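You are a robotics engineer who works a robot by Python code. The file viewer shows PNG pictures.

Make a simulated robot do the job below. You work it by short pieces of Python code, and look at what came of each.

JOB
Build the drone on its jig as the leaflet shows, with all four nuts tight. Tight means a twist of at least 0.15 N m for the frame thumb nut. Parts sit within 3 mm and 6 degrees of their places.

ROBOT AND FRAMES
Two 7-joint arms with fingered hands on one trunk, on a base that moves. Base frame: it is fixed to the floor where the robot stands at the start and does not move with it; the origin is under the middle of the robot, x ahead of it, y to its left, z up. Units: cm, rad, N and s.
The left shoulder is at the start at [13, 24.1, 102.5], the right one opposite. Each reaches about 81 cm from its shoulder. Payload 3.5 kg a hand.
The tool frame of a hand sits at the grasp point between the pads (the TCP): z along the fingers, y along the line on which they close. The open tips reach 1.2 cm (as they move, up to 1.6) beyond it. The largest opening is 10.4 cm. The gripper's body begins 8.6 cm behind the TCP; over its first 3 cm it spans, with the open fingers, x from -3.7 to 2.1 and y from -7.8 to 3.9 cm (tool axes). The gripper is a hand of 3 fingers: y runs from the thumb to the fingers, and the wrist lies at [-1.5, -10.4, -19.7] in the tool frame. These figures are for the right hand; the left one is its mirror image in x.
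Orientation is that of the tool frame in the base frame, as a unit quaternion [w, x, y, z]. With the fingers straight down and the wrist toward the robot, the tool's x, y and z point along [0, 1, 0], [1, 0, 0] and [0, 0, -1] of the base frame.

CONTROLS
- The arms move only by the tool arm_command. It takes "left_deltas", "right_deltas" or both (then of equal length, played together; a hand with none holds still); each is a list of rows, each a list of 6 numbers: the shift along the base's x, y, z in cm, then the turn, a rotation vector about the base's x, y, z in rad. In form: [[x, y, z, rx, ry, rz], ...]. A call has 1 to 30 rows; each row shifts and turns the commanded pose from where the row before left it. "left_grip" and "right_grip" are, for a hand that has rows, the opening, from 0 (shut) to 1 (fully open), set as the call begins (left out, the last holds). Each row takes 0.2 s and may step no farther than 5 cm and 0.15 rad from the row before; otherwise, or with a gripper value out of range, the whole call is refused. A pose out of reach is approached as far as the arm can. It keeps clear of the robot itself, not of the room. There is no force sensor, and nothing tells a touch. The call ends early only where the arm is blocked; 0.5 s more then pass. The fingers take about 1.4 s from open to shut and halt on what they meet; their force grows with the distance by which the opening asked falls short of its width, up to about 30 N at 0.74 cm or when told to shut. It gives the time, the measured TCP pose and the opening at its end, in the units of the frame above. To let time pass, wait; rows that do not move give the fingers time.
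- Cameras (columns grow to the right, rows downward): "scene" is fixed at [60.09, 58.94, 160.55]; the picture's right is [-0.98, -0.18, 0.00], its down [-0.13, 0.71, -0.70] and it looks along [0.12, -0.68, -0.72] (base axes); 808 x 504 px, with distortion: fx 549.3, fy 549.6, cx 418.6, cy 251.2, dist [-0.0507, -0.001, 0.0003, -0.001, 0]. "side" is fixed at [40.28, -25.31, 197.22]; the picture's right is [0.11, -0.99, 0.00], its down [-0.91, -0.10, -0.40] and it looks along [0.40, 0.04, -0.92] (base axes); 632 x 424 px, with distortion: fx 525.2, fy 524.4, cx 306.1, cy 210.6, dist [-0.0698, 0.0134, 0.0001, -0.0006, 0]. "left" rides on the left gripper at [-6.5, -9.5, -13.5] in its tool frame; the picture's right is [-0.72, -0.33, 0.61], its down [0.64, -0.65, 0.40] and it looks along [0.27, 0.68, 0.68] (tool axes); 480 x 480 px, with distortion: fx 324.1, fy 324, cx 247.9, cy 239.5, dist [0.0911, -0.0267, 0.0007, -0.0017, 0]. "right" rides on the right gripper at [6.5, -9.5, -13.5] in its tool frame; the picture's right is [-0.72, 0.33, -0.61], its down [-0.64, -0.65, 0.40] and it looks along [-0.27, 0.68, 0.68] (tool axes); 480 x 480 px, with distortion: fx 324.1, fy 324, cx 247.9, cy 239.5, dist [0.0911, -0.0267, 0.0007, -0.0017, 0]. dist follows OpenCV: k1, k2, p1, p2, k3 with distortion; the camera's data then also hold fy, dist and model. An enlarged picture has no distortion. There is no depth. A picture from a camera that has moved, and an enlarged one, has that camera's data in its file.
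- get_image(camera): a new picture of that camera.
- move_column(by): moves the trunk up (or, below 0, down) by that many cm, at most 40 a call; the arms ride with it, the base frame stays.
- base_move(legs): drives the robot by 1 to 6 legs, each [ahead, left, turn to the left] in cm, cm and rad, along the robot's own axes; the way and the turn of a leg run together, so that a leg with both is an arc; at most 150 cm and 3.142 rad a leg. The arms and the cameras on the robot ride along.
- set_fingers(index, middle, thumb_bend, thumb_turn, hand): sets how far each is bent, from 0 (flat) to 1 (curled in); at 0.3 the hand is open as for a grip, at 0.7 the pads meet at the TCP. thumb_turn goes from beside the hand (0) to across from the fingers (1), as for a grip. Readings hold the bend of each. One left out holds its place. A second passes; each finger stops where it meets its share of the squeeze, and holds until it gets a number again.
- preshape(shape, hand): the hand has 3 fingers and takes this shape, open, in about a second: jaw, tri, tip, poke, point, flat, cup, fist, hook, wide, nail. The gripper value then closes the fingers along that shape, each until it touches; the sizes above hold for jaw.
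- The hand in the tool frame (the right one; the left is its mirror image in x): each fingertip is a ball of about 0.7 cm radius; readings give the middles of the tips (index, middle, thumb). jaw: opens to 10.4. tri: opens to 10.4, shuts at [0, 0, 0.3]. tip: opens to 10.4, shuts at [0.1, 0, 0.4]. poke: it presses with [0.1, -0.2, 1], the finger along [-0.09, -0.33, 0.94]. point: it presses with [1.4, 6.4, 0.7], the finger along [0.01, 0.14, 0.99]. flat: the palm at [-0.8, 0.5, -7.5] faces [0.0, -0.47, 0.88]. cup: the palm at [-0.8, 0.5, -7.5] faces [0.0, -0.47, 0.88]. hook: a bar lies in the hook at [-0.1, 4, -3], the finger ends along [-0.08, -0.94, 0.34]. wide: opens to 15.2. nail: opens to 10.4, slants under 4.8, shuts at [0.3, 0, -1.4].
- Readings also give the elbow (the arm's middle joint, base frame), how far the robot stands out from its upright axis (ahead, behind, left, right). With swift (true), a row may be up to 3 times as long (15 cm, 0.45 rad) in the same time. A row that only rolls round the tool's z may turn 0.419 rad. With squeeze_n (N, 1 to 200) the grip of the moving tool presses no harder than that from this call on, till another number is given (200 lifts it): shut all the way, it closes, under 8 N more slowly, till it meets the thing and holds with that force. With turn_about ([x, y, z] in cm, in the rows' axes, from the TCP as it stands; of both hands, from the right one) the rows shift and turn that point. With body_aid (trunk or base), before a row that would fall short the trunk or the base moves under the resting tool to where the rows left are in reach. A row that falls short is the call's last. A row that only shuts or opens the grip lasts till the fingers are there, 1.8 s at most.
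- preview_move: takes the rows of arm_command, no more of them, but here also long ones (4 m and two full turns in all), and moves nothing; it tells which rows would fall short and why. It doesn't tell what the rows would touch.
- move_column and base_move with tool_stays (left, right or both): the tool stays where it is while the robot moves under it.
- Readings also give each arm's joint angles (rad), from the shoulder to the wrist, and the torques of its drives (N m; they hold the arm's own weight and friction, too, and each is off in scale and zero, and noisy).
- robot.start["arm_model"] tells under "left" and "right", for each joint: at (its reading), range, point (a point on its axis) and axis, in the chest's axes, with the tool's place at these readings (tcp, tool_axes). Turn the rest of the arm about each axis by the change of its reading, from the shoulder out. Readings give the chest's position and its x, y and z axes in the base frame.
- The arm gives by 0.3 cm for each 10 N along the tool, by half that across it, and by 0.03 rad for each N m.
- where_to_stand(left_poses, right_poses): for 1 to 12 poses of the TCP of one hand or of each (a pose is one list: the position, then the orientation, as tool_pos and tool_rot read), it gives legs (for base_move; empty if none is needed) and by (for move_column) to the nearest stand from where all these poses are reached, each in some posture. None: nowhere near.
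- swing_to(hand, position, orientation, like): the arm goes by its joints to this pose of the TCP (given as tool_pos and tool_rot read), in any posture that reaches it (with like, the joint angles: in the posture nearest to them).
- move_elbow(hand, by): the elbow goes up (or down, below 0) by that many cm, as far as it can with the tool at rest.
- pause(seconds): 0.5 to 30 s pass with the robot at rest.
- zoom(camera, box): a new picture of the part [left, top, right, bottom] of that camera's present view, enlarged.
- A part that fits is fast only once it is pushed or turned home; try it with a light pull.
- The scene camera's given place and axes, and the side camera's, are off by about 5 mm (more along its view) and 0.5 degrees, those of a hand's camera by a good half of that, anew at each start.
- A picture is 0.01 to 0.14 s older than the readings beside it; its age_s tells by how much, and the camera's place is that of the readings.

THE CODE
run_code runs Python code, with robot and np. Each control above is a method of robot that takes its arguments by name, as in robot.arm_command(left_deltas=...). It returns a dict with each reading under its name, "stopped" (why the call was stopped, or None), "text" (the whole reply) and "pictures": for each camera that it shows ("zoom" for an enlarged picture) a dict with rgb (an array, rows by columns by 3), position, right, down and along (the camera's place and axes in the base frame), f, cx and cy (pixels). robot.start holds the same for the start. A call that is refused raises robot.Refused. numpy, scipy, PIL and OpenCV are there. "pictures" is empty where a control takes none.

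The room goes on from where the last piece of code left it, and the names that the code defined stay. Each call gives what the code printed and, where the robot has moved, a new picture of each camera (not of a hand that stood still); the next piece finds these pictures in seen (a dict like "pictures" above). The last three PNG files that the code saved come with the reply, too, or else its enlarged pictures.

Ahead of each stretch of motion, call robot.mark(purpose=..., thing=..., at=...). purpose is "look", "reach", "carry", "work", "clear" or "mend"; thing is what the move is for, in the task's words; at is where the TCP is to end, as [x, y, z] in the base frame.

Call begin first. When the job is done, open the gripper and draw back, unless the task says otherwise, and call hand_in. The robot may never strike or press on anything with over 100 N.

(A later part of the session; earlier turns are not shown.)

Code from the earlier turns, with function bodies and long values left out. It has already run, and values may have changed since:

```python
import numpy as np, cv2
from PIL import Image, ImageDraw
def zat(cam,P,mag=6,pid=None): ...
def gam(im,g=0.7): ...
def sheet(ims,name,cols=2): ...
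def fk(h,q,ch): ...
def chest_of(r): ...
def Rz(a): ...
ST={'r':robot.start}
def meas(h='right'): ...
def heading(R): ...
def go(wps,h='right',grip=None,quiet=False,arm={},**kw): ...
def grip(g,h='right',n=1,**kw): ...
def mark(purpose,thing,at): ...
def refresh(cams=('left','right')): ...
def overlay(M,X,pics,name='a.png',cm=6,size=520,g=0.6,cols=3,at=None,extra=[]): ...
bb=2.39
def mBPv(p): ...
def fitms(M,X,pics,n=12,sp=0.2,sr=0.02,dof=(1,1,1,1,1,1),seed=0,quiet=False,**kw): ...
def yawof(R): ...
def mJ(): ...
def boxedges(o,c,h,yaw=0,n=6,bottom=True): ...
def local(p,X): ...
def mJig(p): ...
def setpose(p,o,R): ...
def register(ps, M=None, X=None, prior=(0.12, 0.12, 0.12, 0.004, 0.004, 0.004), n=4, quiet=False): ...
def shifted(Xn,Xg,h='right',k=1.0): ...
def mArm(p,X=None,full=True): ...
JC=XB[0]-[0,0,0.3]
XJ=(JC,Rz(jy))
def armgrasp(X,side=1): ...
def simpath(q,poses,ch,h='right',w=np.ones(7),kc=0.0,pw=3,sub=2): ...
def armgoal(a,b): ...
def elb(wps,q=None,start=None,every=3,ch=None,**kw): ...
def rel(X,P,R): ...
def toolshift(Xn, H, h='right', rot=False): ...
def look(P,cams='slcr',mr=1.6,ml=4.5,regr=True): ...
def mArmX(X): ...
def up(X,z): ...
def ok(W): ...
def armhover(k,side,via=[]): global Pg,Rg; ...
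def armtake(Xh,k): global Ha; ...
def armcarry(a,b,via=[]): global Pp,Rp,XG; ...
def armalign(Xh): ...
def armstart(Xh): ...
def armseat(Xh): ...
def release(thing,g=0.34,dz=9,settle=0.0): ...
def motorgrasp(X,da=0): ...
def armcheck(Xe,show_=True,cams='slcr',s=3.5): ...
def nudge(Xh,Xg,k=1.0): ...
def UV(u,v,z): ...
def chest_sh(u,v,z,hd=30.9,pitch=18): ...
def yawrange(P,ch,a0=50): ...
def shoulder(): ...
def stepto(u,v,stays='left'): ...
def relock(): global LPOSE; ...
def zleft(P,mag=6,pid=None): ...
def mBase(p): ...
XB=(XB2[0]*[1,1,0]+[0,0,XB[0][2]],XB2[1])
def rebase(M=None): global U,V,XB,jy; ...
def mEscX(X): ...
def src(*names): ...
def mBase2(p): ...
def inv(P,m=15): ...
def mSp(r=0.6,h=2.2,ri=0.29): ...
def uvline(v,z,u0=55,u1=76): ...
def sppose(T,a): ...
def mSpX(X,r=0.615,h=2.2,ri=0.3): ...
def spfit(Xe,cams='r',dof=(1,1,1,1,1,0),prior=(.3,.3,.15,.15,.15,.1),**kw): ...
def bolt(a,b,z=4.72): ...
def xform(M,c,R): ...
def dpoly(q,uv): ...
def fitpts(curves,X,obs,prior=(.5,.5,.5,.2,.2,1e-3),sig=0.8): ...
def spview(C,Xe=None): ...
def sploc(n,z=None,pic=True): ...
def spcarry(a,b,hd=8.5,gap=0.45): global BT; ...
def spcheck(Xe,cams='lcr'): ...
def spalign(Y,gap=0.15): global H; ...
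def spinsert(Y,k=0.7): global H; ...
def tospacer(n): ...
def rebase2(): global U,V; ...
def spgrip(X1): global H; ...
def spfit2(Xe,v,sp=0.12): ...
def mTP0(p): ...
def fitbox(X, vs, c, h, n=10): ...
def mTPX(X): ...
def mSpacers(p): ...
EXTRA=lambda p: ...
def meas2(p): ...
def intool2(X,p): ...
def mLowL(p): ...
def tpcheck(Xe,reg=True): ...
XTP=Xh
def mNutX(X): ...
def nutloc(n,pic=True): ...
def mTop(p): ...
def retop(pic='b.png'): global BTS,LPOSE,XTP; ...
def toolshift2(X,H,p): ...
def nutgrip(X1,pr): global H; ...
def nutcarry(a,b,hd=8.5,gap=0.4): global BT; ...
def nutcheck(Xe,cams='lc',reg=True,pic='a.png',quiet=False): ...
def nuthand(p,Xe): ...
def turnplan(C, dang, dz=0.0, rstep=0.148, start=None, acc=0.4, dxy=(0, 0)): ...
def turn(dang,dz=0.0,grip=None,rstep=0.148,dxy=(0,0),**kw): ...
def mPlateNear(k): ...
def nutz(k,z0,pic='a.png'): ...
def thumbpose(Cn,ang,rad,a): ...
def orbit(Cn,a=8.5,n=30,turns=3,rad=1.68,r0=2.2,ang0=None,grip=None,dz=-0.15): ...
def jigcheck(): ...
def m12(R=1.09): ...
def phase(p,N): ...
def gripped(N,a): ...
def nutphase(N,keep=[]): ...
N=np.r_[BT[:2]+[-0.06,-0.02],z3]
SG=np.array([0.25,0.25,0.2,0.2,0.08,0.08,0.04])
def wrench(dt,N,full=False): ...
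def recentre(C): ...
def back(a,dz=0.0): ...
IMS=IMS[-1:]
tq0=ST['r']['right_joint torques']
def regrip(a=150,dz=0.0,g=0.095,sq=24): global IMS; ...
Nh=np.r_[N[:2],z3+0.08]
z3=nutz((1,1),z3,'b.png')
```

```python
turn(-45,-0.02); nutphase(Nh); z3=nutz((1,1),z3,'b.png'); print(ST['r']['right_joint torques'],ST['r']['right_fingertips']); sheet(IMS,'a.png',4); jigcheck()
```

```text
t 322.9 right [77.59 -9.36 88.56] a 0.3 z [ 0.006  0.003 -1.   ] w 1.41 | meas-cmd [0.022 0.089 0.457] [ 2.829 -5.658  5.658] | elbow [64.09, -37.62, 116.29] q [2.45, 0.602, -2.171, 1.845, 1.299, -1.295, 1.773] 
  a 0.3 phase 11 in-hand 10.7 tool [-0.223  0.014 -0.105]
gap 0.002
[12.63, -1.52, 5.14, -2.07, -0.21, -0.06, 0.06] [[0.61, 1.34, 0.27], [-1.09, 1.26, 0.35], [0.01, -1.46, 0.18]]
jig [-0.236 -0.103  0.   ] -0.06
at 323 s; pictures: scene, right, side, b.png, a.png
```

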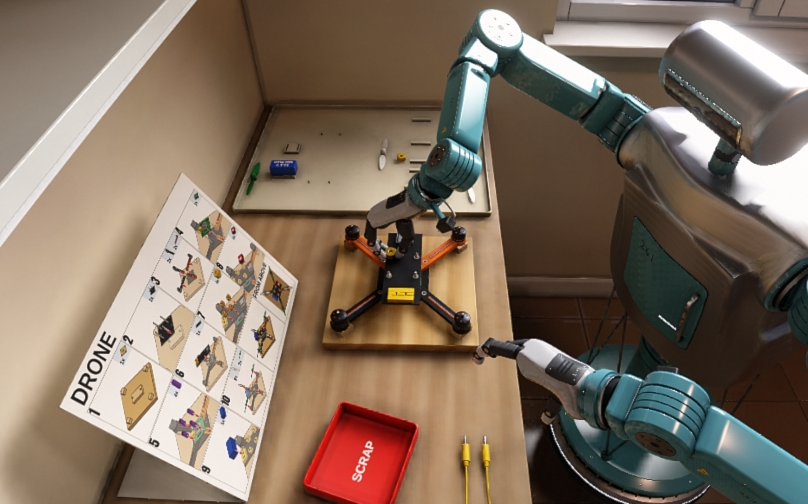

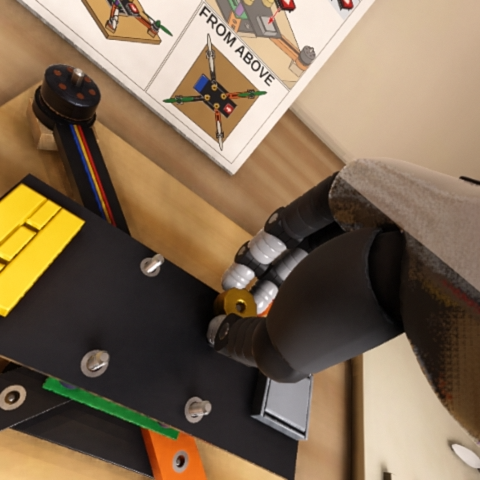

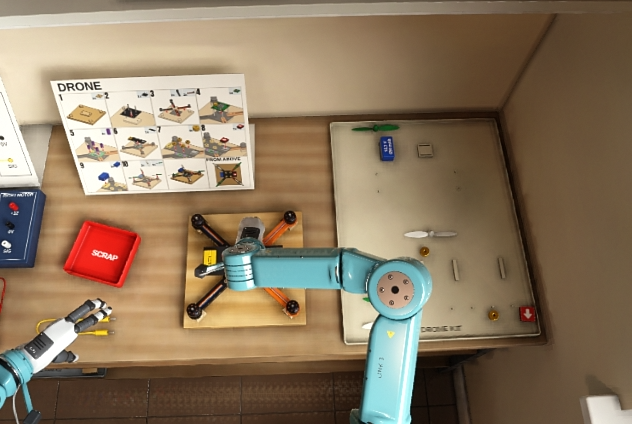

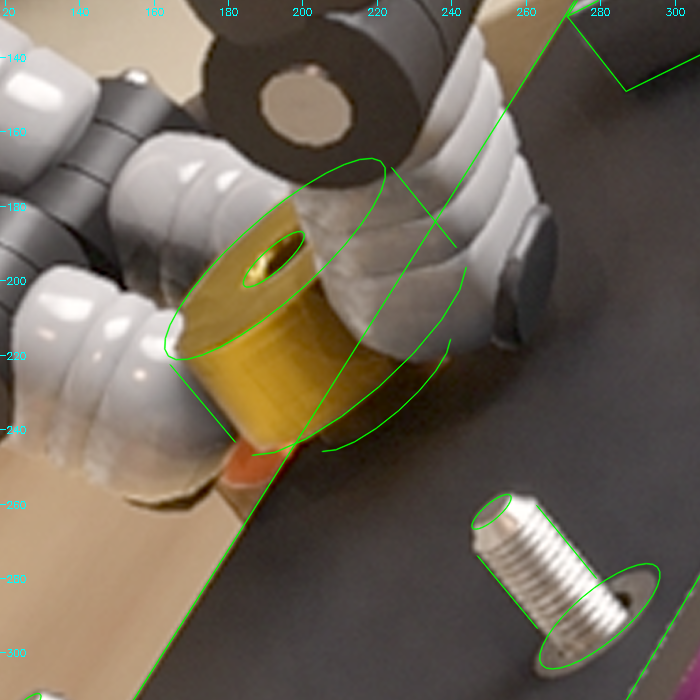

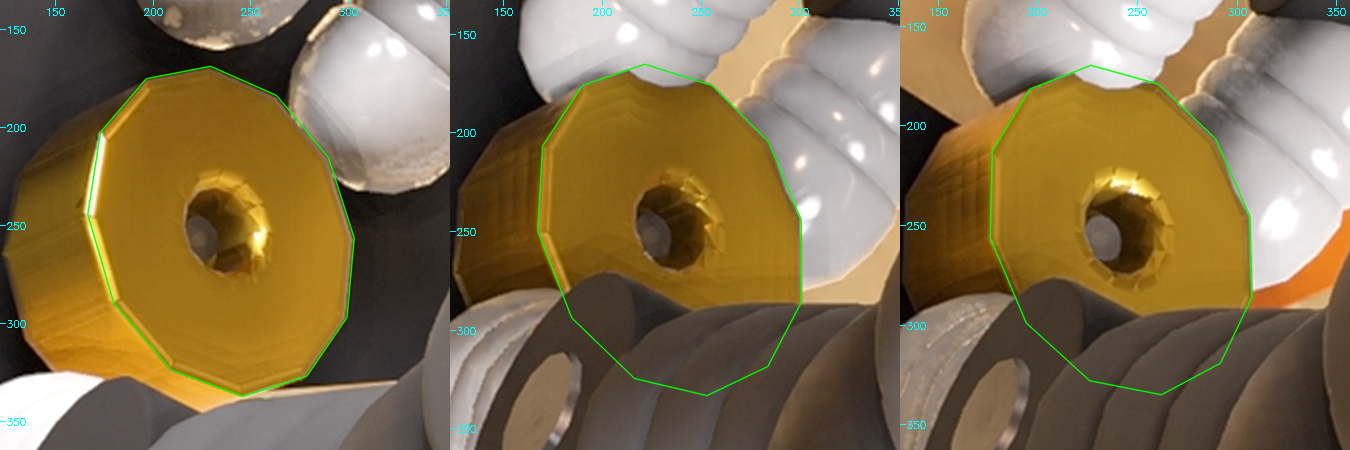

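```python
turn(-70,-0.05); nutphase(Nh); z3=nutz((1,1),z3,'b.png'); tq0=ST['r']['right_joint torques']; print(tq0,ST['r']['right_fingertips']); sheet(IMS,'a.png',4)
wrench(np.array(tq0)-[15.1, 0.75, 4.09, -2.2, -0.25, -0.37, -0.02],N)
```

```text
t 325.3 right [77.69 -9.38 88.51] a -69.6 z [ 0.004  0.003 -1.   ] w 1.49 | meas-cmd [-0.044  0.073  0.457] [ 2.665 -3.593  6.884] | elbow [63.34, -26.0, 113.67] q [2.293, 0.229, -2.159, 1.203, 1.773, -1.84, 2.525] 
  a -69.8 phase 29 in-hand 8.8 tool [-0.223 -0.077 -0.231]
gap -0.020
[14.03, -0.14, 3.99, -2.49, 0.03, -0.4, -0.01] [[0.52, 1.4, 0.32], [-1.2, 1.27, 0.41], [0.01, -1.46, 0.18]]
force by hand [-0.8  0.3 -1.3] moment [-0.037  0.001 -0.091] sd Mz 0.055 res [0.33 0.67 0.07 0.58 0.02 0.08 0.01]
at 325 s; pictures: scene, right, side, b.png, a.png
```

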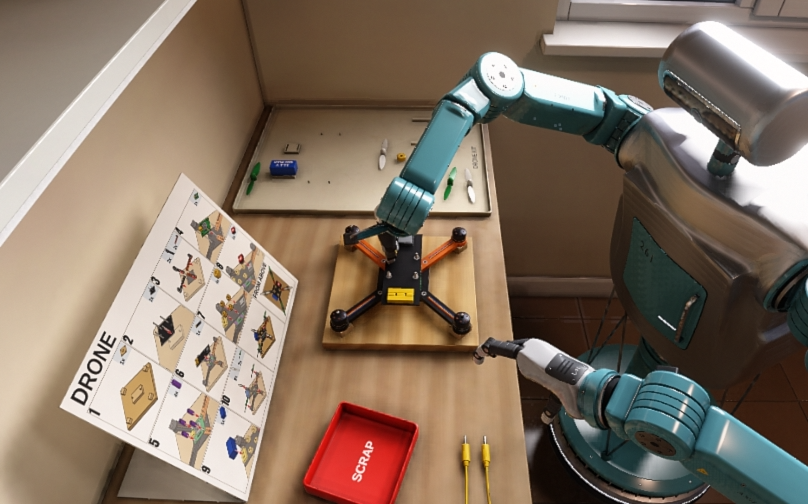

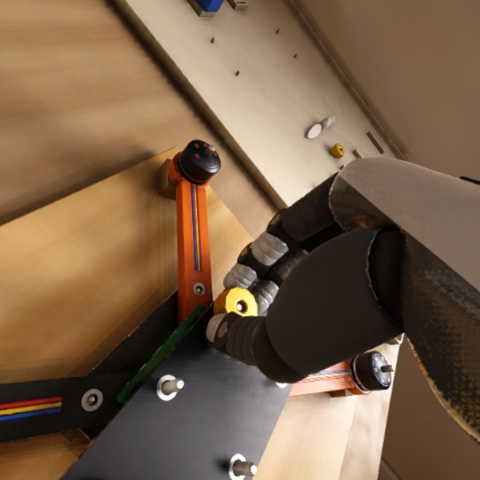

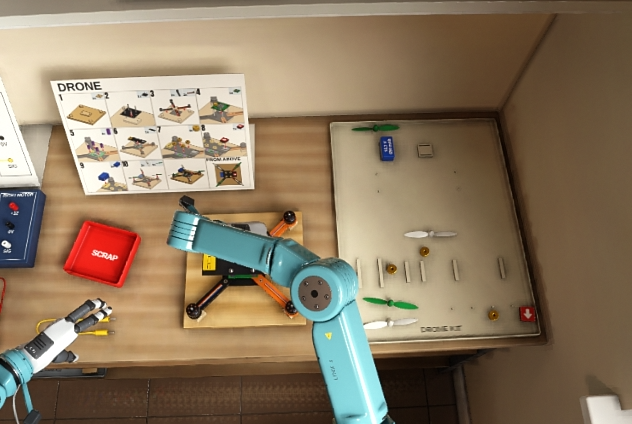

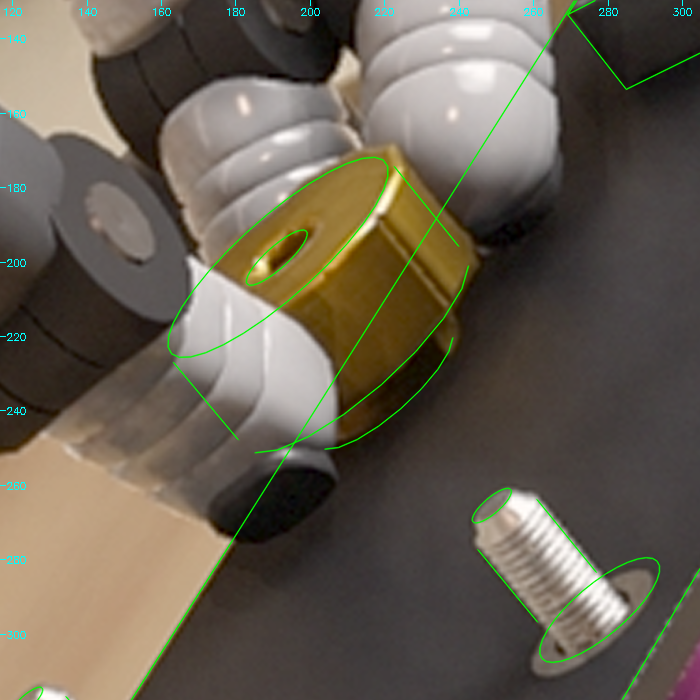

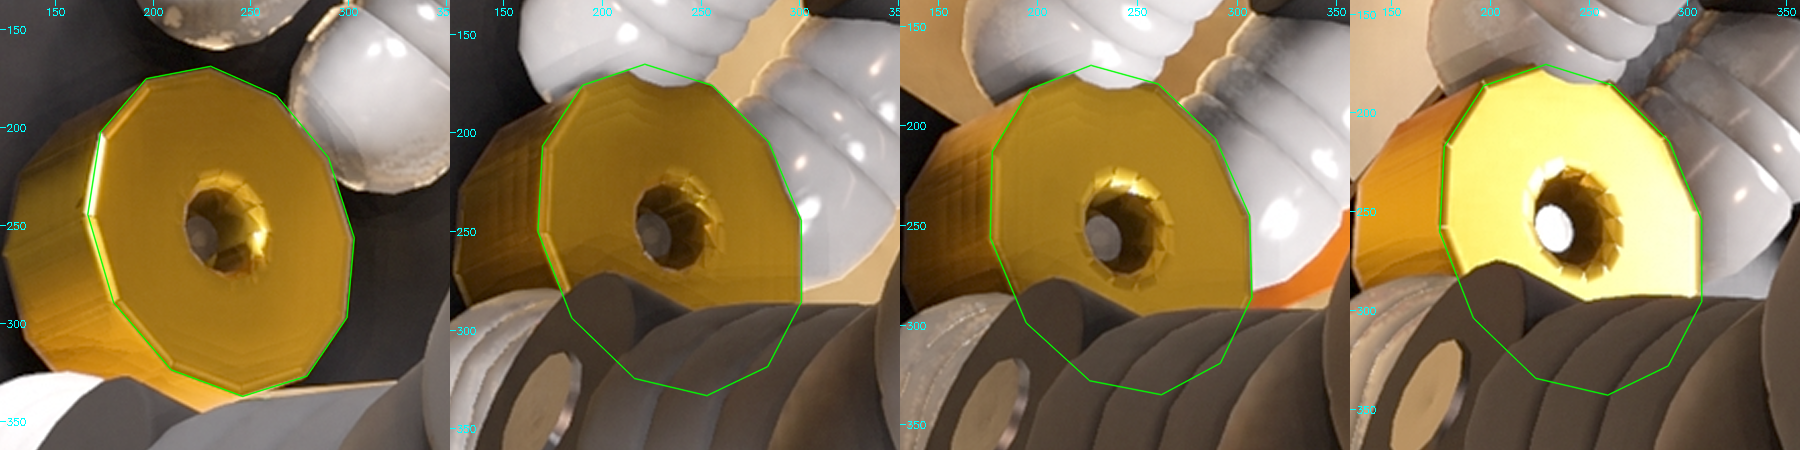

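```python
Nh=np.r_[N[:2],z3+0.08]
regrip(150,0.0)
turn(-135,-0.04); nutphase(Nh); z3=nutz((1,1),z3,'b.png'); print(ST['r']['right_joint torques'],ST['r']['right_fingertips']); sheet(IMS,'a.png',4)
```

```text
t 326.5 right [77.66 -9.38 88.52] a -69.6 z [ 0.004  0.003 -1.   ] w 2.88 | meas-cmd [-0.074  0.073  0.467] [ 2.665 -3.593  6.884] | elbow [63.34, -26.0, 113.67] q [2.293, 0.229, -2.159, 1.204, 1.773, -1.84, 2.525] 
  tips [[0.6, 2.03, 0.35], [-1.2, 2.11, 0.44], [-0.03, -2.17, 0.25]] [0.6, 0.6, 0.58, 1.0]
t 330.4 right [77.57 -9.76 88.4 ] a 150.4 z [-0.003  0.005 -1.   ] w 3.0 | meas-cmd [-0.088 -0.047  0.347] [5.197 3.001 7.223] | elbow [66.89, -32.36, 106.25] q [1.995, 0.496, -1.67, 0.798, 2.321, -1.737, -1.719] 
  a 150.3 phase 29 in-hand 28.7 tool [-0.136 -0.005 -0.205]
t 331.7 right [77.6  -9.8  88.36] a 150.3 z [-0.004  0.002 -1.   ] w 1.83 | meas-cmd [-0.058 -0.087  0.307] [2.464 3.732 4.489] | elbow [66.57, -32.4, 106.71] q [1.995, 0.497, -1.672, 0.801, 2.32, -1.733, -1.716] 
  tips [[0.62, 1.36, 0.34], [-1.23, 1.42, 0.32], [0.09, -1.42, 0.17]] [0.66, 0.66, 0.63, 1.0]
t 335.8 right [77.4  -9.29 88.55] a 15.7 z [ 0.007  0.002 -1.   ] w 1.04 | meas-cmd [-0.14   0.184  0.537] [ 2.325 -6.826 11.995] | elbow [64.42, -40.76, 115.29] q [2.402, 0.707, -2.131, 1.888, 1.218, -1.161, 1.527] 
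  a 15.5 phase 21 in-hand 5.5 tool [-0.389 -0.006 -0.257]
gap -0.015
[12.73, 0.52, 4.62, -2.85, -0.75, -0.78, -0.09] [[0.63, 0.79, 0.27], [-1.08, 1.27, 0.46], [-0.13, -1.36, 0.31]]
at 336 s; pictures: scene, right, side, b.png, a.png
```

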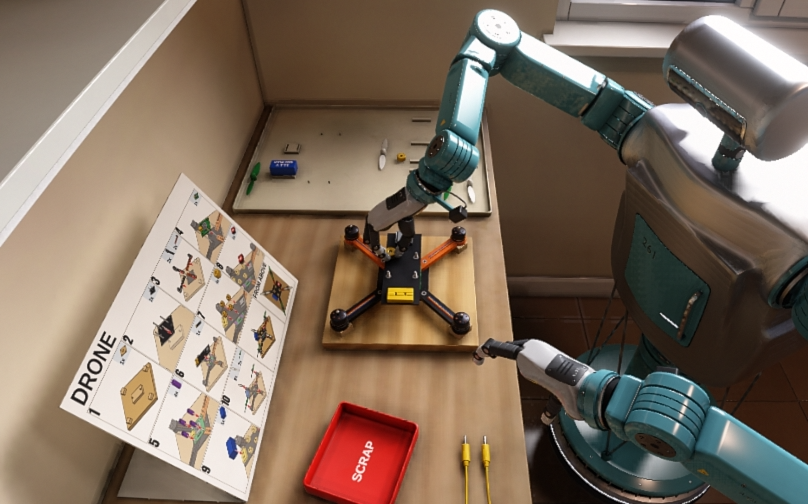

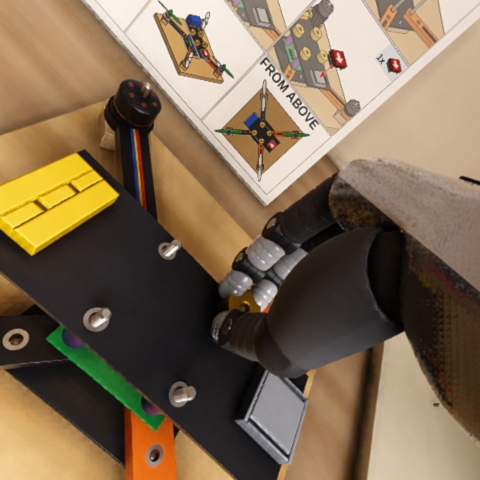

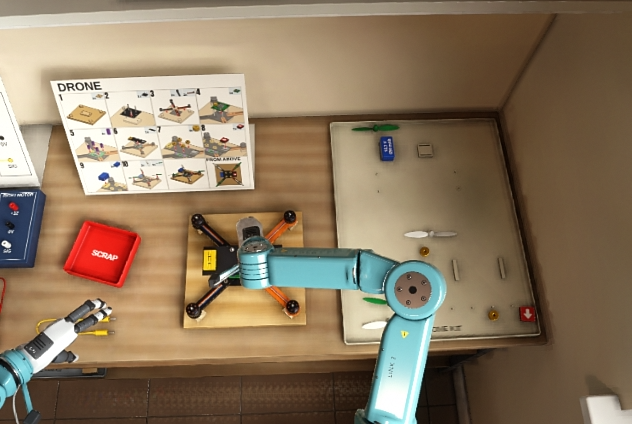

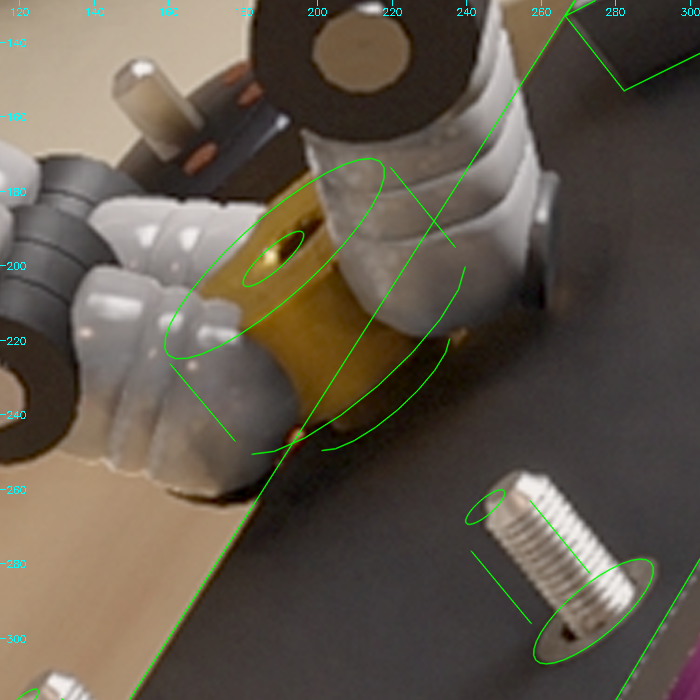

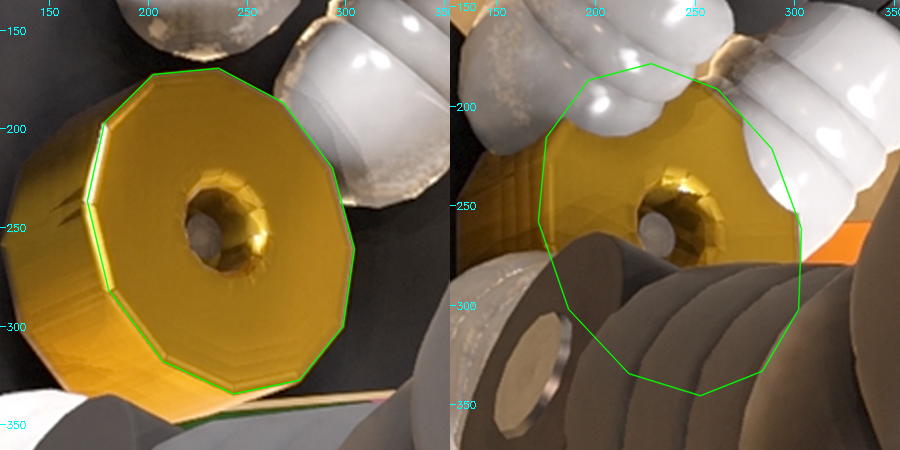

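```python
tq0=ST['r']['right_joint torques']; a0=heading(meas()[1])
grip(0.27); nutphase(Nh); sheet(IMS,'a.png',4); print(tq0,ST['r']['right_joint torques'],'yaw spring %.1f mrad'%(np.radians(heading(meas()[1])-a0)*1000))
wrench(np.array(tq0)-ST['r']['right_joint torques'],N); jigcheck(); z3=nutz((1,1),z3,'b.png')
```

```text
t 337.0 right [77.52 -9.54 88.52] a 15.7 z [ 0.004  0.002 -1.   ] w 2.85 | meas-cmd [-0.02  -0.066  0.507] [ 1.956 -4.022 11.995] | elbow [64.09, -40.87, 115.24] q [2.403, 0.71, -2.131, 1.887, 1.222, -1.164, 1.52] 
  tips [[0.54, 2.13, 0.41], [-1.11, 2.16, 0.47], [-0.08, -2.21, 0.28]] [0.6, 0.59, 0.59, 1.0]
  a 15.5 phase 28 in-hand 12.5 tool [-0.132 -0.083 -0.266]
[12.73, 0.52, 4.62, -2.85, -0.75, -0.78, -0.09] [12.37, -1.68, 5.51, -1.94, -0.43, 0.12, 0.03] yaw spring -0.0 mrad
force by hand [ 1.9 -4.1  1.1] moment [ 0.032  0.017 -0.007] sd Mz 0.053 res [ 0.1  -0.63 -0.11 -0.07 -0.01 -0.06  0.  ]
jig [-0.159 -0.12   0.   ] -0.11
gap -0.034
at 337 s; pictures: scene, right, side, a.png, b.png
```

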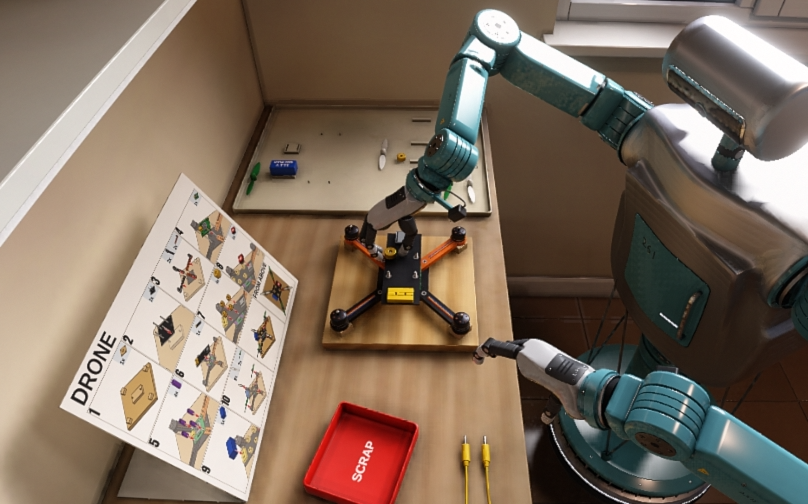

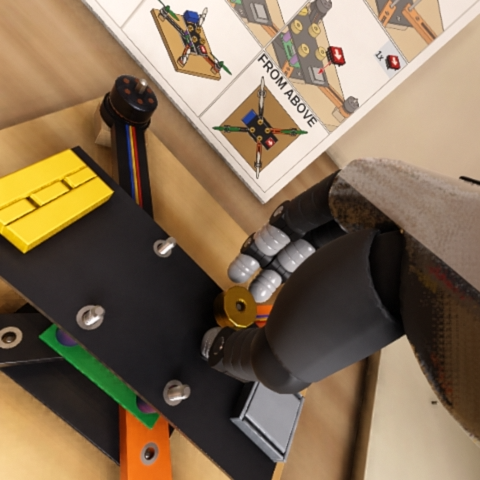

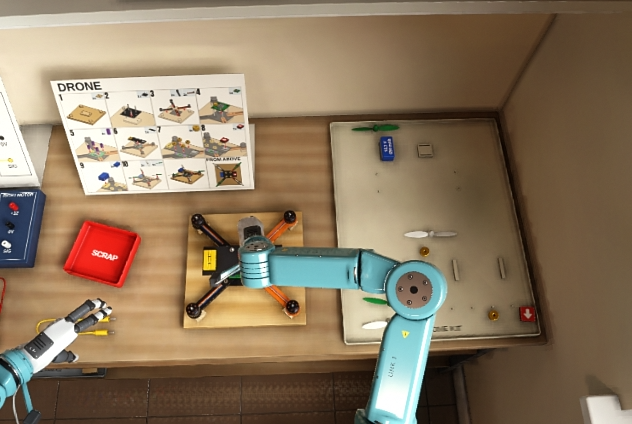

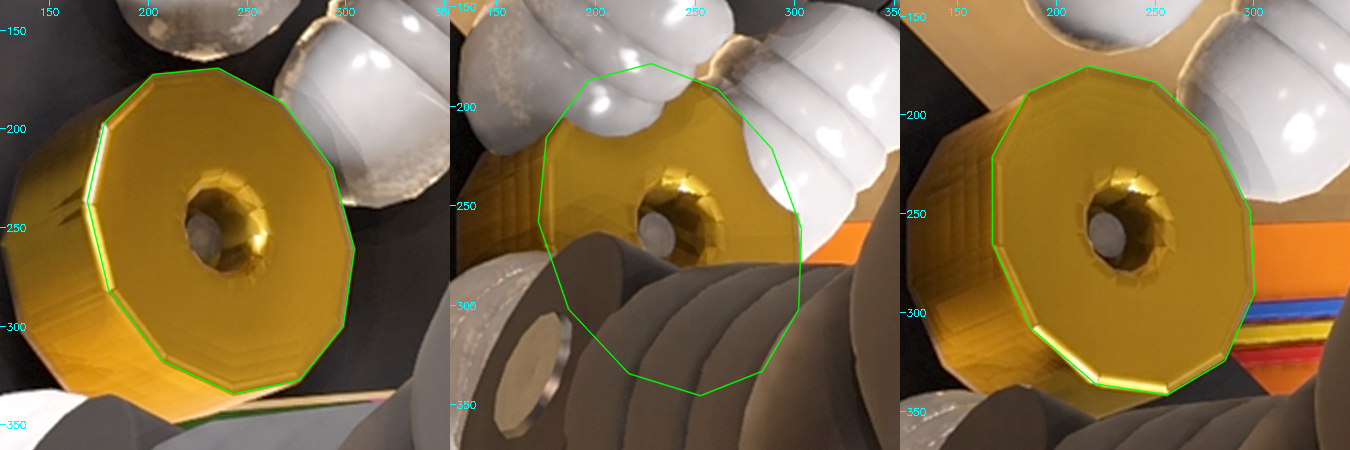

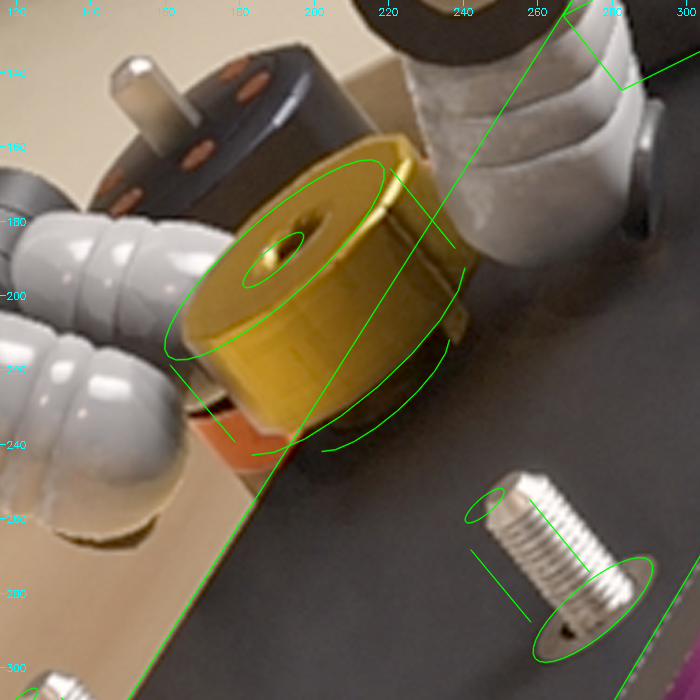

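```python
tqf=ST['r']['right_joint torques']; IMS=IMS[-1:]
grip(0.0,squeeze_n=200); tq1=ST['r']['right_joint torques']; nutphase(Nh)
turn(-40,0.0); tq0=ST['r']['right_joint torques']; print(ST['r']['right_fingertips']); nutphase(Nh)
grip(0.27); nutphase(Nh); sheet(IMS,'a.png',4); print(tqf,tq1,tq0,ST['r']['right_joint torques'])
wrench(np.array(tq0)-ST['r']['right_joint torques'],N); jigcheck()
```

```text
t 338.1 right [77.55 -9.51 88.54] a 15.7 z [ 0.004  0.002 -1.   ] w 1.7 | meas-cmd [ 0.01  -0.036  0.527] [ 1.956 -4.022 11.995] | elbow [64.09, -40.87, 115.24] q [2.403, 0.709, -2.131, 1.885, 1.222, -1.162, 1.52] 
  tips [[0.65, 1.46, 0.44], [-1.09, 1.43, 0.45], [0.03, -1.69, 0.28]] [0.65, 0.65, 0.62, 1.0]
  a 15.5 phase 29 in-hand 13.5 tool [-0.152 -0.157 -0.246]
t 340.1 right [77.87 -9.63 88.44] a -25.1 z [ 0.008  0.003 -1.   ] w 1.03 | meas-cmd [ 0.243 -0.203  0.427] [ 2.611 -7.819 -1.159] | elbow [64.28, -33.21, 115.59] q [2.325, 0.468, -2.1, 1.66, 1.386, -1.553, 2.091] 
[[0.25, 0.6, 0.12], [-1.12, 0.71, 0.2], [0.71, 0.26, -0.37]]
  a -25.2 phase 28 in-hand 23.2 tool [ 0.006 -0.597 -0.28 ]
t 341.4 right [77.55 -9.43 88.46] a -24.7 z [ 0.002  0.001 -1.   ] w 2.75 | meas-cmd [-0.077 -0.003  0.447] [ 1.075 -1.687  4.365] | elbow [64.39, -33.08, 115.84] q [2.325, 0.466, -2.098, 1.662, 1.391, -1.555, 2.089] 
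  tips [[0.67, 2.09, 0.36], [-1.11, 2.05, 0.4], [-0.05, -2.27, 0.3]] [0.59, 0.59, 0.59, 1.0]
  a -25.0 phase 9 in-hand 4.0 tool [ 0.139 -0.069 -0.38 ]
[12.37, -1.68, 5.51, -1.94, -0.43, 0.12, 0.03] [11.72, -2.14, 5.36, -1.57, -0.31, 0.07, 0.03] [12.66, -2.44, 6.3, -0.1, 0.75, 0.12, -0.1] [13.14, -0.25, 4.84, -2.15, -0.56, -0.13, 0.0]
force by hand [-7.5  1.3  1.1] moment [-0.018 -0.023 -0.059] sd Mz 0.054 res [ 0.1   0.32  0.01 -0.08  0.05  0.05 -0.01]
jig [-0.284 -0.053  0.   ] -0.48
at 341 s; pictures: scene, right, side, a.png
```

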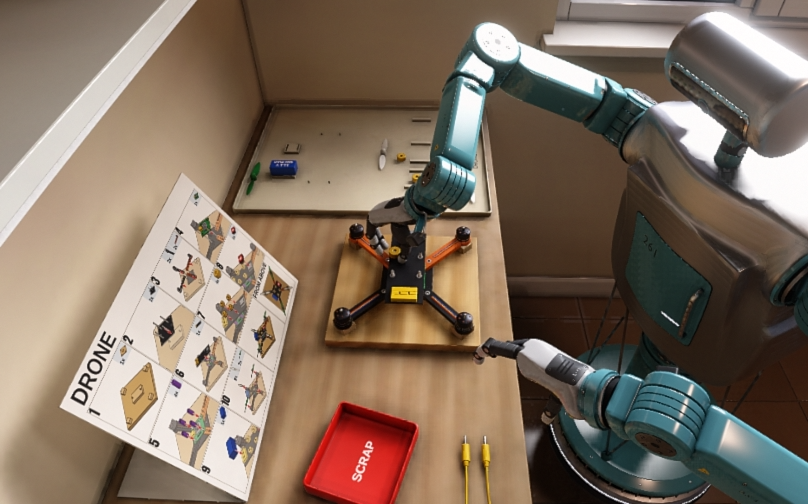

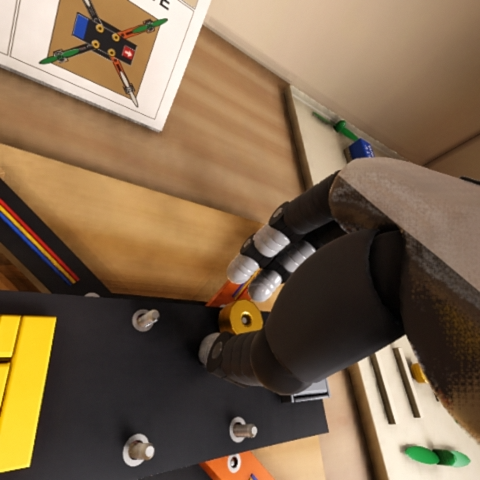

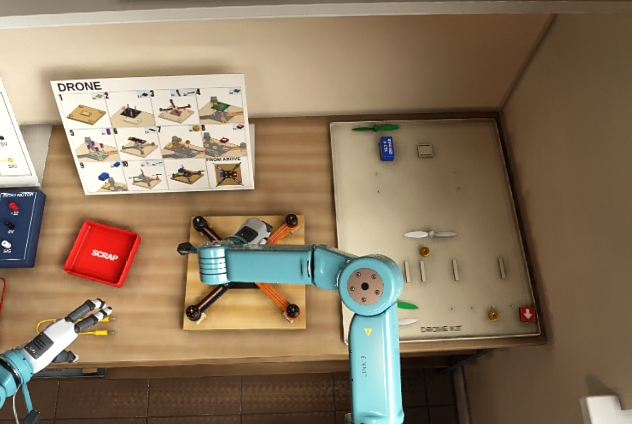

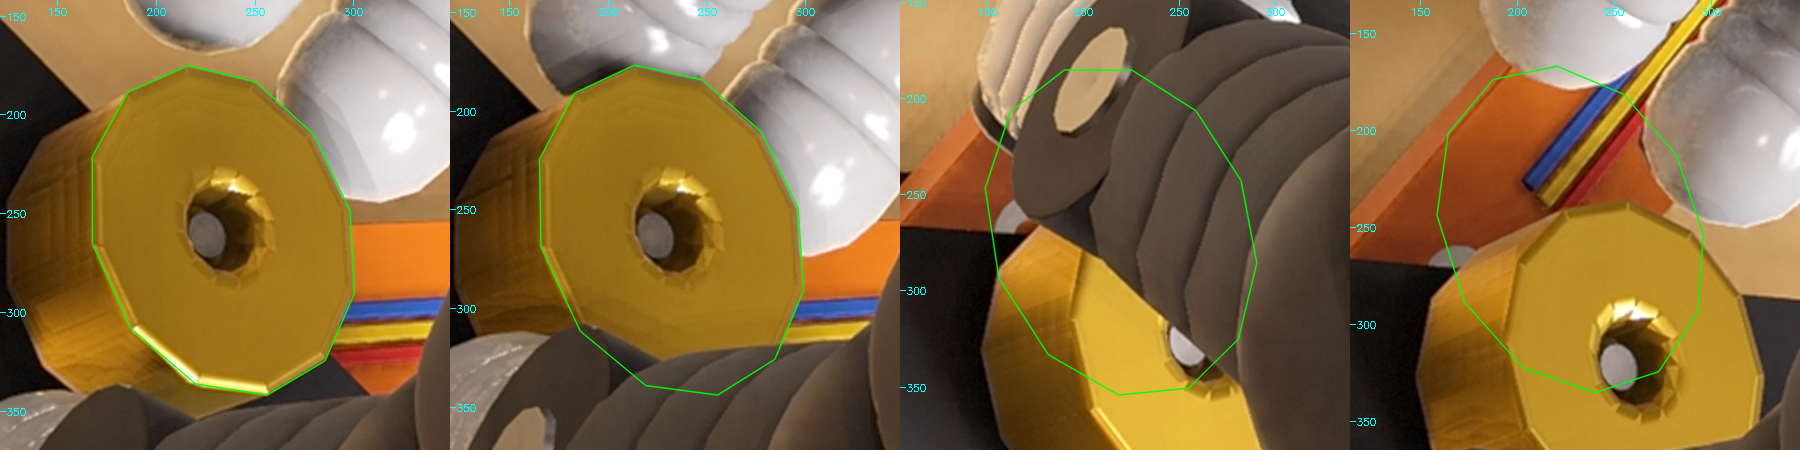

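```python
XJ0=XJ; XB0=XB; XTP0=XTP
vs=[zat('side',JC,2.5),zat('scene',JC,3)]
Yj=fitms(mJig,(XJ[0]+[-0.8,-0.1,0],XJ[1]),vs,dof=(1,1,0,0,0,1),n=30,sp=0.3,sr=0.015); print('jig',Yj[0]-XJ[0],round(yawof(Yj[1])-yawof(XJ[1]),2))
vs2=[zat('side',XTP[0],5),zat('scene',XTP[0],5)]
Yt=fitms(mTPX(XTP),(XTP[0]+[-0.8,-0.1,0],XTP[1]),vs2,n=30,sp=0.3,sr=0.012); print('TP',Yt[0]-XTP[0],round(yawof(Yt[1])-yawof(XTP[1]),2))
ims=overlay(mJig,Yj,vs,name=None,cm=17,size=900,extra=[(mTPX(Yt),Yt)]); sheet(ims,'a.png')
pl=zleft(Yt[0],3); Image.fromarray(gam(pl['rgb'],0.6)).resize((960,960),Image.BICUBIC).save('b.png')
```

```text
fit [74.153 -7.9   83.241] yaw -82.51 z [0. 0. 1.] inl [(109, 161), (165, 190)] sd [0.01  0.012 0.001]
jig [-0.846 -0.39   0.   ] -1.23
fit [74.327 -7.773 87.302] yaw -82.50 z [ 0.007 -0.004  1.   ] inl [(47, 55), (168, 177)] sd [0.007 0.013 0.017 0.002 0.005 0.001]
TP [-0.604 -0.129  0.153] -1.1
at 341 s; pictures: a.png, b.png
```

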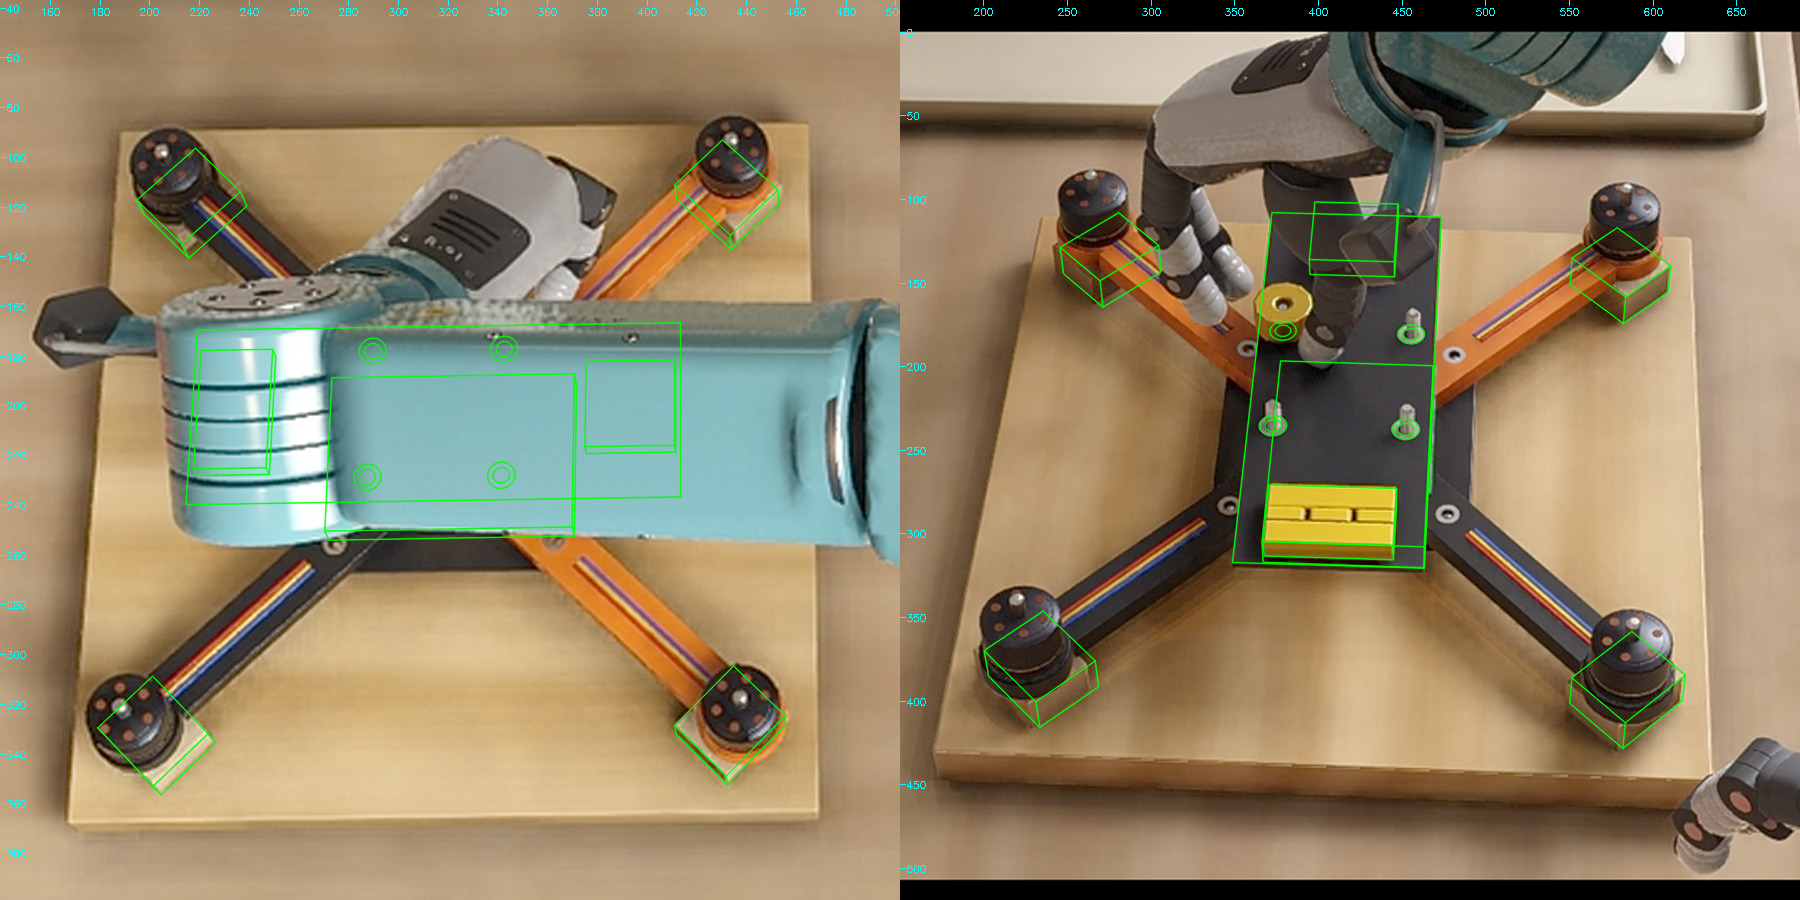

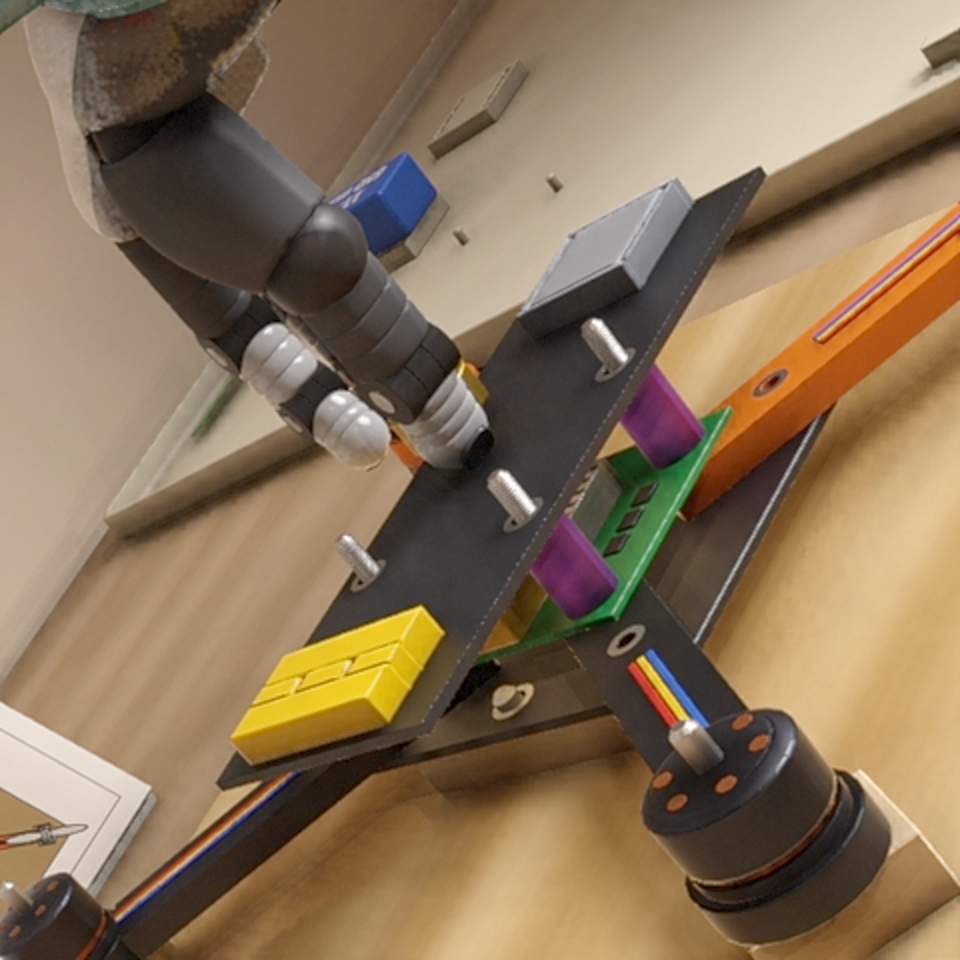

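```python
XJ=Yj
Yt=fitms(mTPX(Yt),(np.r_[Yt[0][:2]+[0,-0.15],87.12],Rz(-82.5)),vs2[1:],dof=(1,1,0,0,0,1),n=12,sp=0.1,sr=0.005)
Nn=Yt[0]+Yt[1]@[bb,bb,1.4]; print(Nn)
IMS=[]; nutphase(Nn+[-0.05,0,0.1]); sheet(IMS,'a.png')
q=np.array([2.403, 0.709, -2.131, 1.887, 1.22, -1.162, 1.523]); p,R,pts,axs=fk('right',q,chest_of(ST['r']))
Jm=np.array([np.r_[np.cross(a,(p-[0,0,0.35]-q_)/100),a] for q_,a in zip(pts,axs)]); print(Jm.round(3))
dt=np.array([12.73, 0.52, 4.62, -2.85, -0.75, -0.78, -0.09])-np.mean([[12.37, -1.68, 5.51, -1.94, -0.43, 0.12, 0.03],[11.72, -2.14, 5.36, -1.57, -0.31, 0.07, 0.03]],0)
for s in (0.05,0.2,1):
    pr_=np.array([30,30,30,s,s,1.]); A=Jm/SG[:,None]; C=np.linalg.inv(A.T@A+np.diag(1/pr_**2)); w=C@A.T@(dt/SG); print(s,w.round(2),np.sqrt(np.diag(C)).round(2),(Jm@w-dt).round(2))
```

```text
fit [74.36  -7.949 87.12 ] yaw -82.52 z [0. 0. 1.] inl [(163, 178)] sd [0.007 0.009 0.001]
[ 77.041 -10.008  88.52 ]
  a -25.0 phase 4 in-hand 29.0 tool [-0.682 -0.568 -0.393]
[[ 0.134  0.079  0.491  0.511 -0.86   0.   ]
 [ 0.191 -0.281  0.012  0.444  0.264 -0.856]
 [-0.071  0.299  0.335  0.891 -0.227  0.392]
 [-0.357  0.031 -0.139 -0.328  0.274  0.904]
 [-0.178 -0.024 -0.094  0.02   0.959 -0.283]
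 [-0.06   0.215  0.018  0.774  0.164  0.611]
 [ 0.001  0.039  0.009  0.589  0.168 -0.791]]
0.05 [ 2.21 -4.22  1.54  0.04  0.03 -0.  ] [0.46 0.44 0.49 0.05 0.05 0.05] [ 0.03 -0.77 -0.05 -0.05 -0.03 -0.1   0.  ]
0.2 [ 2.39 -5.43  1.71  0.31  0.13  0.17] [0.61 0.73 0.51 0.14 0.14 0.09] [ 0.09 -0.4  -0.09 -0.08  0.   -0.03 -0.  ]
1 [ 2.16 -6.63  1.72  0.59  0.09  0.3 ] [0.77 1.   0.53 0.21 0.2  0.11] [ 0.14 -0.1  -0.12 -0.01  0.01  0.01  0.  ]
at 341 s; pictures: a.png
```

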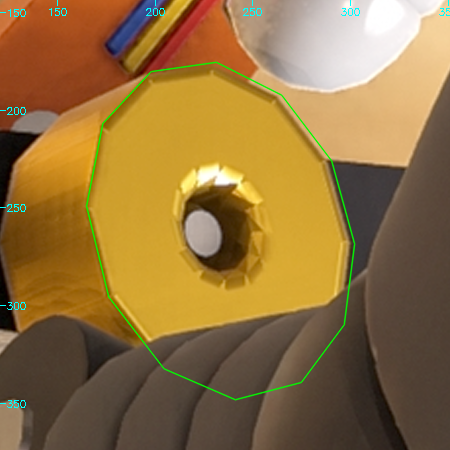

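```python
XTP=Yt; Nh=Nn+[-0.05,0,0.1]
def nutxy(N,keepims=False):
    refresh(); p=zat('right',N,3); X=fitms(mNutX((N,np.eye(3))),(N,np.eye(3)),[p],dof=(1,1,0,0,0,0),n=14,sp=0.2,quiet=True); return X,p
X,p=nutxy(np.r_[Nn[:2],88.6]); print(X[0],intool2(X,p)[0]); Nh=X[0].copy()
HC=np.array([0.05,0.05,0])
Pg,Rg=toolshift2(X,HC+[0,0,-0.27],p); mark('work','thumb nut',Pg)
go([(Pg,None)],step=1); IMS=[]; nutphase(Nh)
grip(0.1,squeeze_n=20); nutphase(Nh)
turn(-20,0.0); print(ST['r']['right_fingertips']); nutphase(Nh); sheet(IMS,'a.png',4)
```

```text
[76.787 -9.943 88.6  ] [-0.669 -0.554 -0.373]
t 342.3 right [76.58 -9.86 88.6 ] a -24.7 z [ 0.002  0.001 -1.   ] w 2.71 | meas-cmd [-0.195 -0.037  0.486] [ 1.075 -1.687  4.365] | elbow [64.25, -33.48, 116.27] q [2.335, 0.48, -2.093, 1.705, 1.395, -1.569, 2.114] 
  a -24.9 phase 4 in-hand 28.9 tool [-0.151  0.171  0.   ]
t 343.6 right [76.65 -9.72 88.58] a -24.7 z [ 0.002  0.001 -1.   ] w 1.47 | meas-cmd [-0.125  0.103  0.466] [ 1.075 -1.687  4.365] | elbow [64.49, -33.9, 116.16] q [2.335, 0.478, -2.093, 1.703, 1.395, -1.567, 2.114] 
  tips [[0.64, 1.43, 0.37], [-1.15, 1.41, 0.4], [0.05, -1.29, 0.19]] [0.65, 0.65, 0.65, 1.0]
  a -24.9 phase 3 in-hand 27.9 tool [-0.111  0.094 -0.089]
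t 344.9 right [76.81 -9.78 88.57] a -44.5 z [ 0.005  0.004 -1.   ] w 1.37 | meas-cmd [0.039 0.019 0.456] [ 4.144 -4.778  9.415] | elbow [64.04, -30.3, 115.17] q [2.283, 0.38, -2.068, 1.52, 1.517, -1.726, 2.328] 
[[0.64, 1.43, 0.37], [-1.15, 1.41, 0.4], [-0.24, -1.43, 0.2]]
  a -44.7 phase 1 in-hand 15.7 tool [-0.25   0.109  0.026]
at 345 s; pictures: scene, right, side, a.png
```

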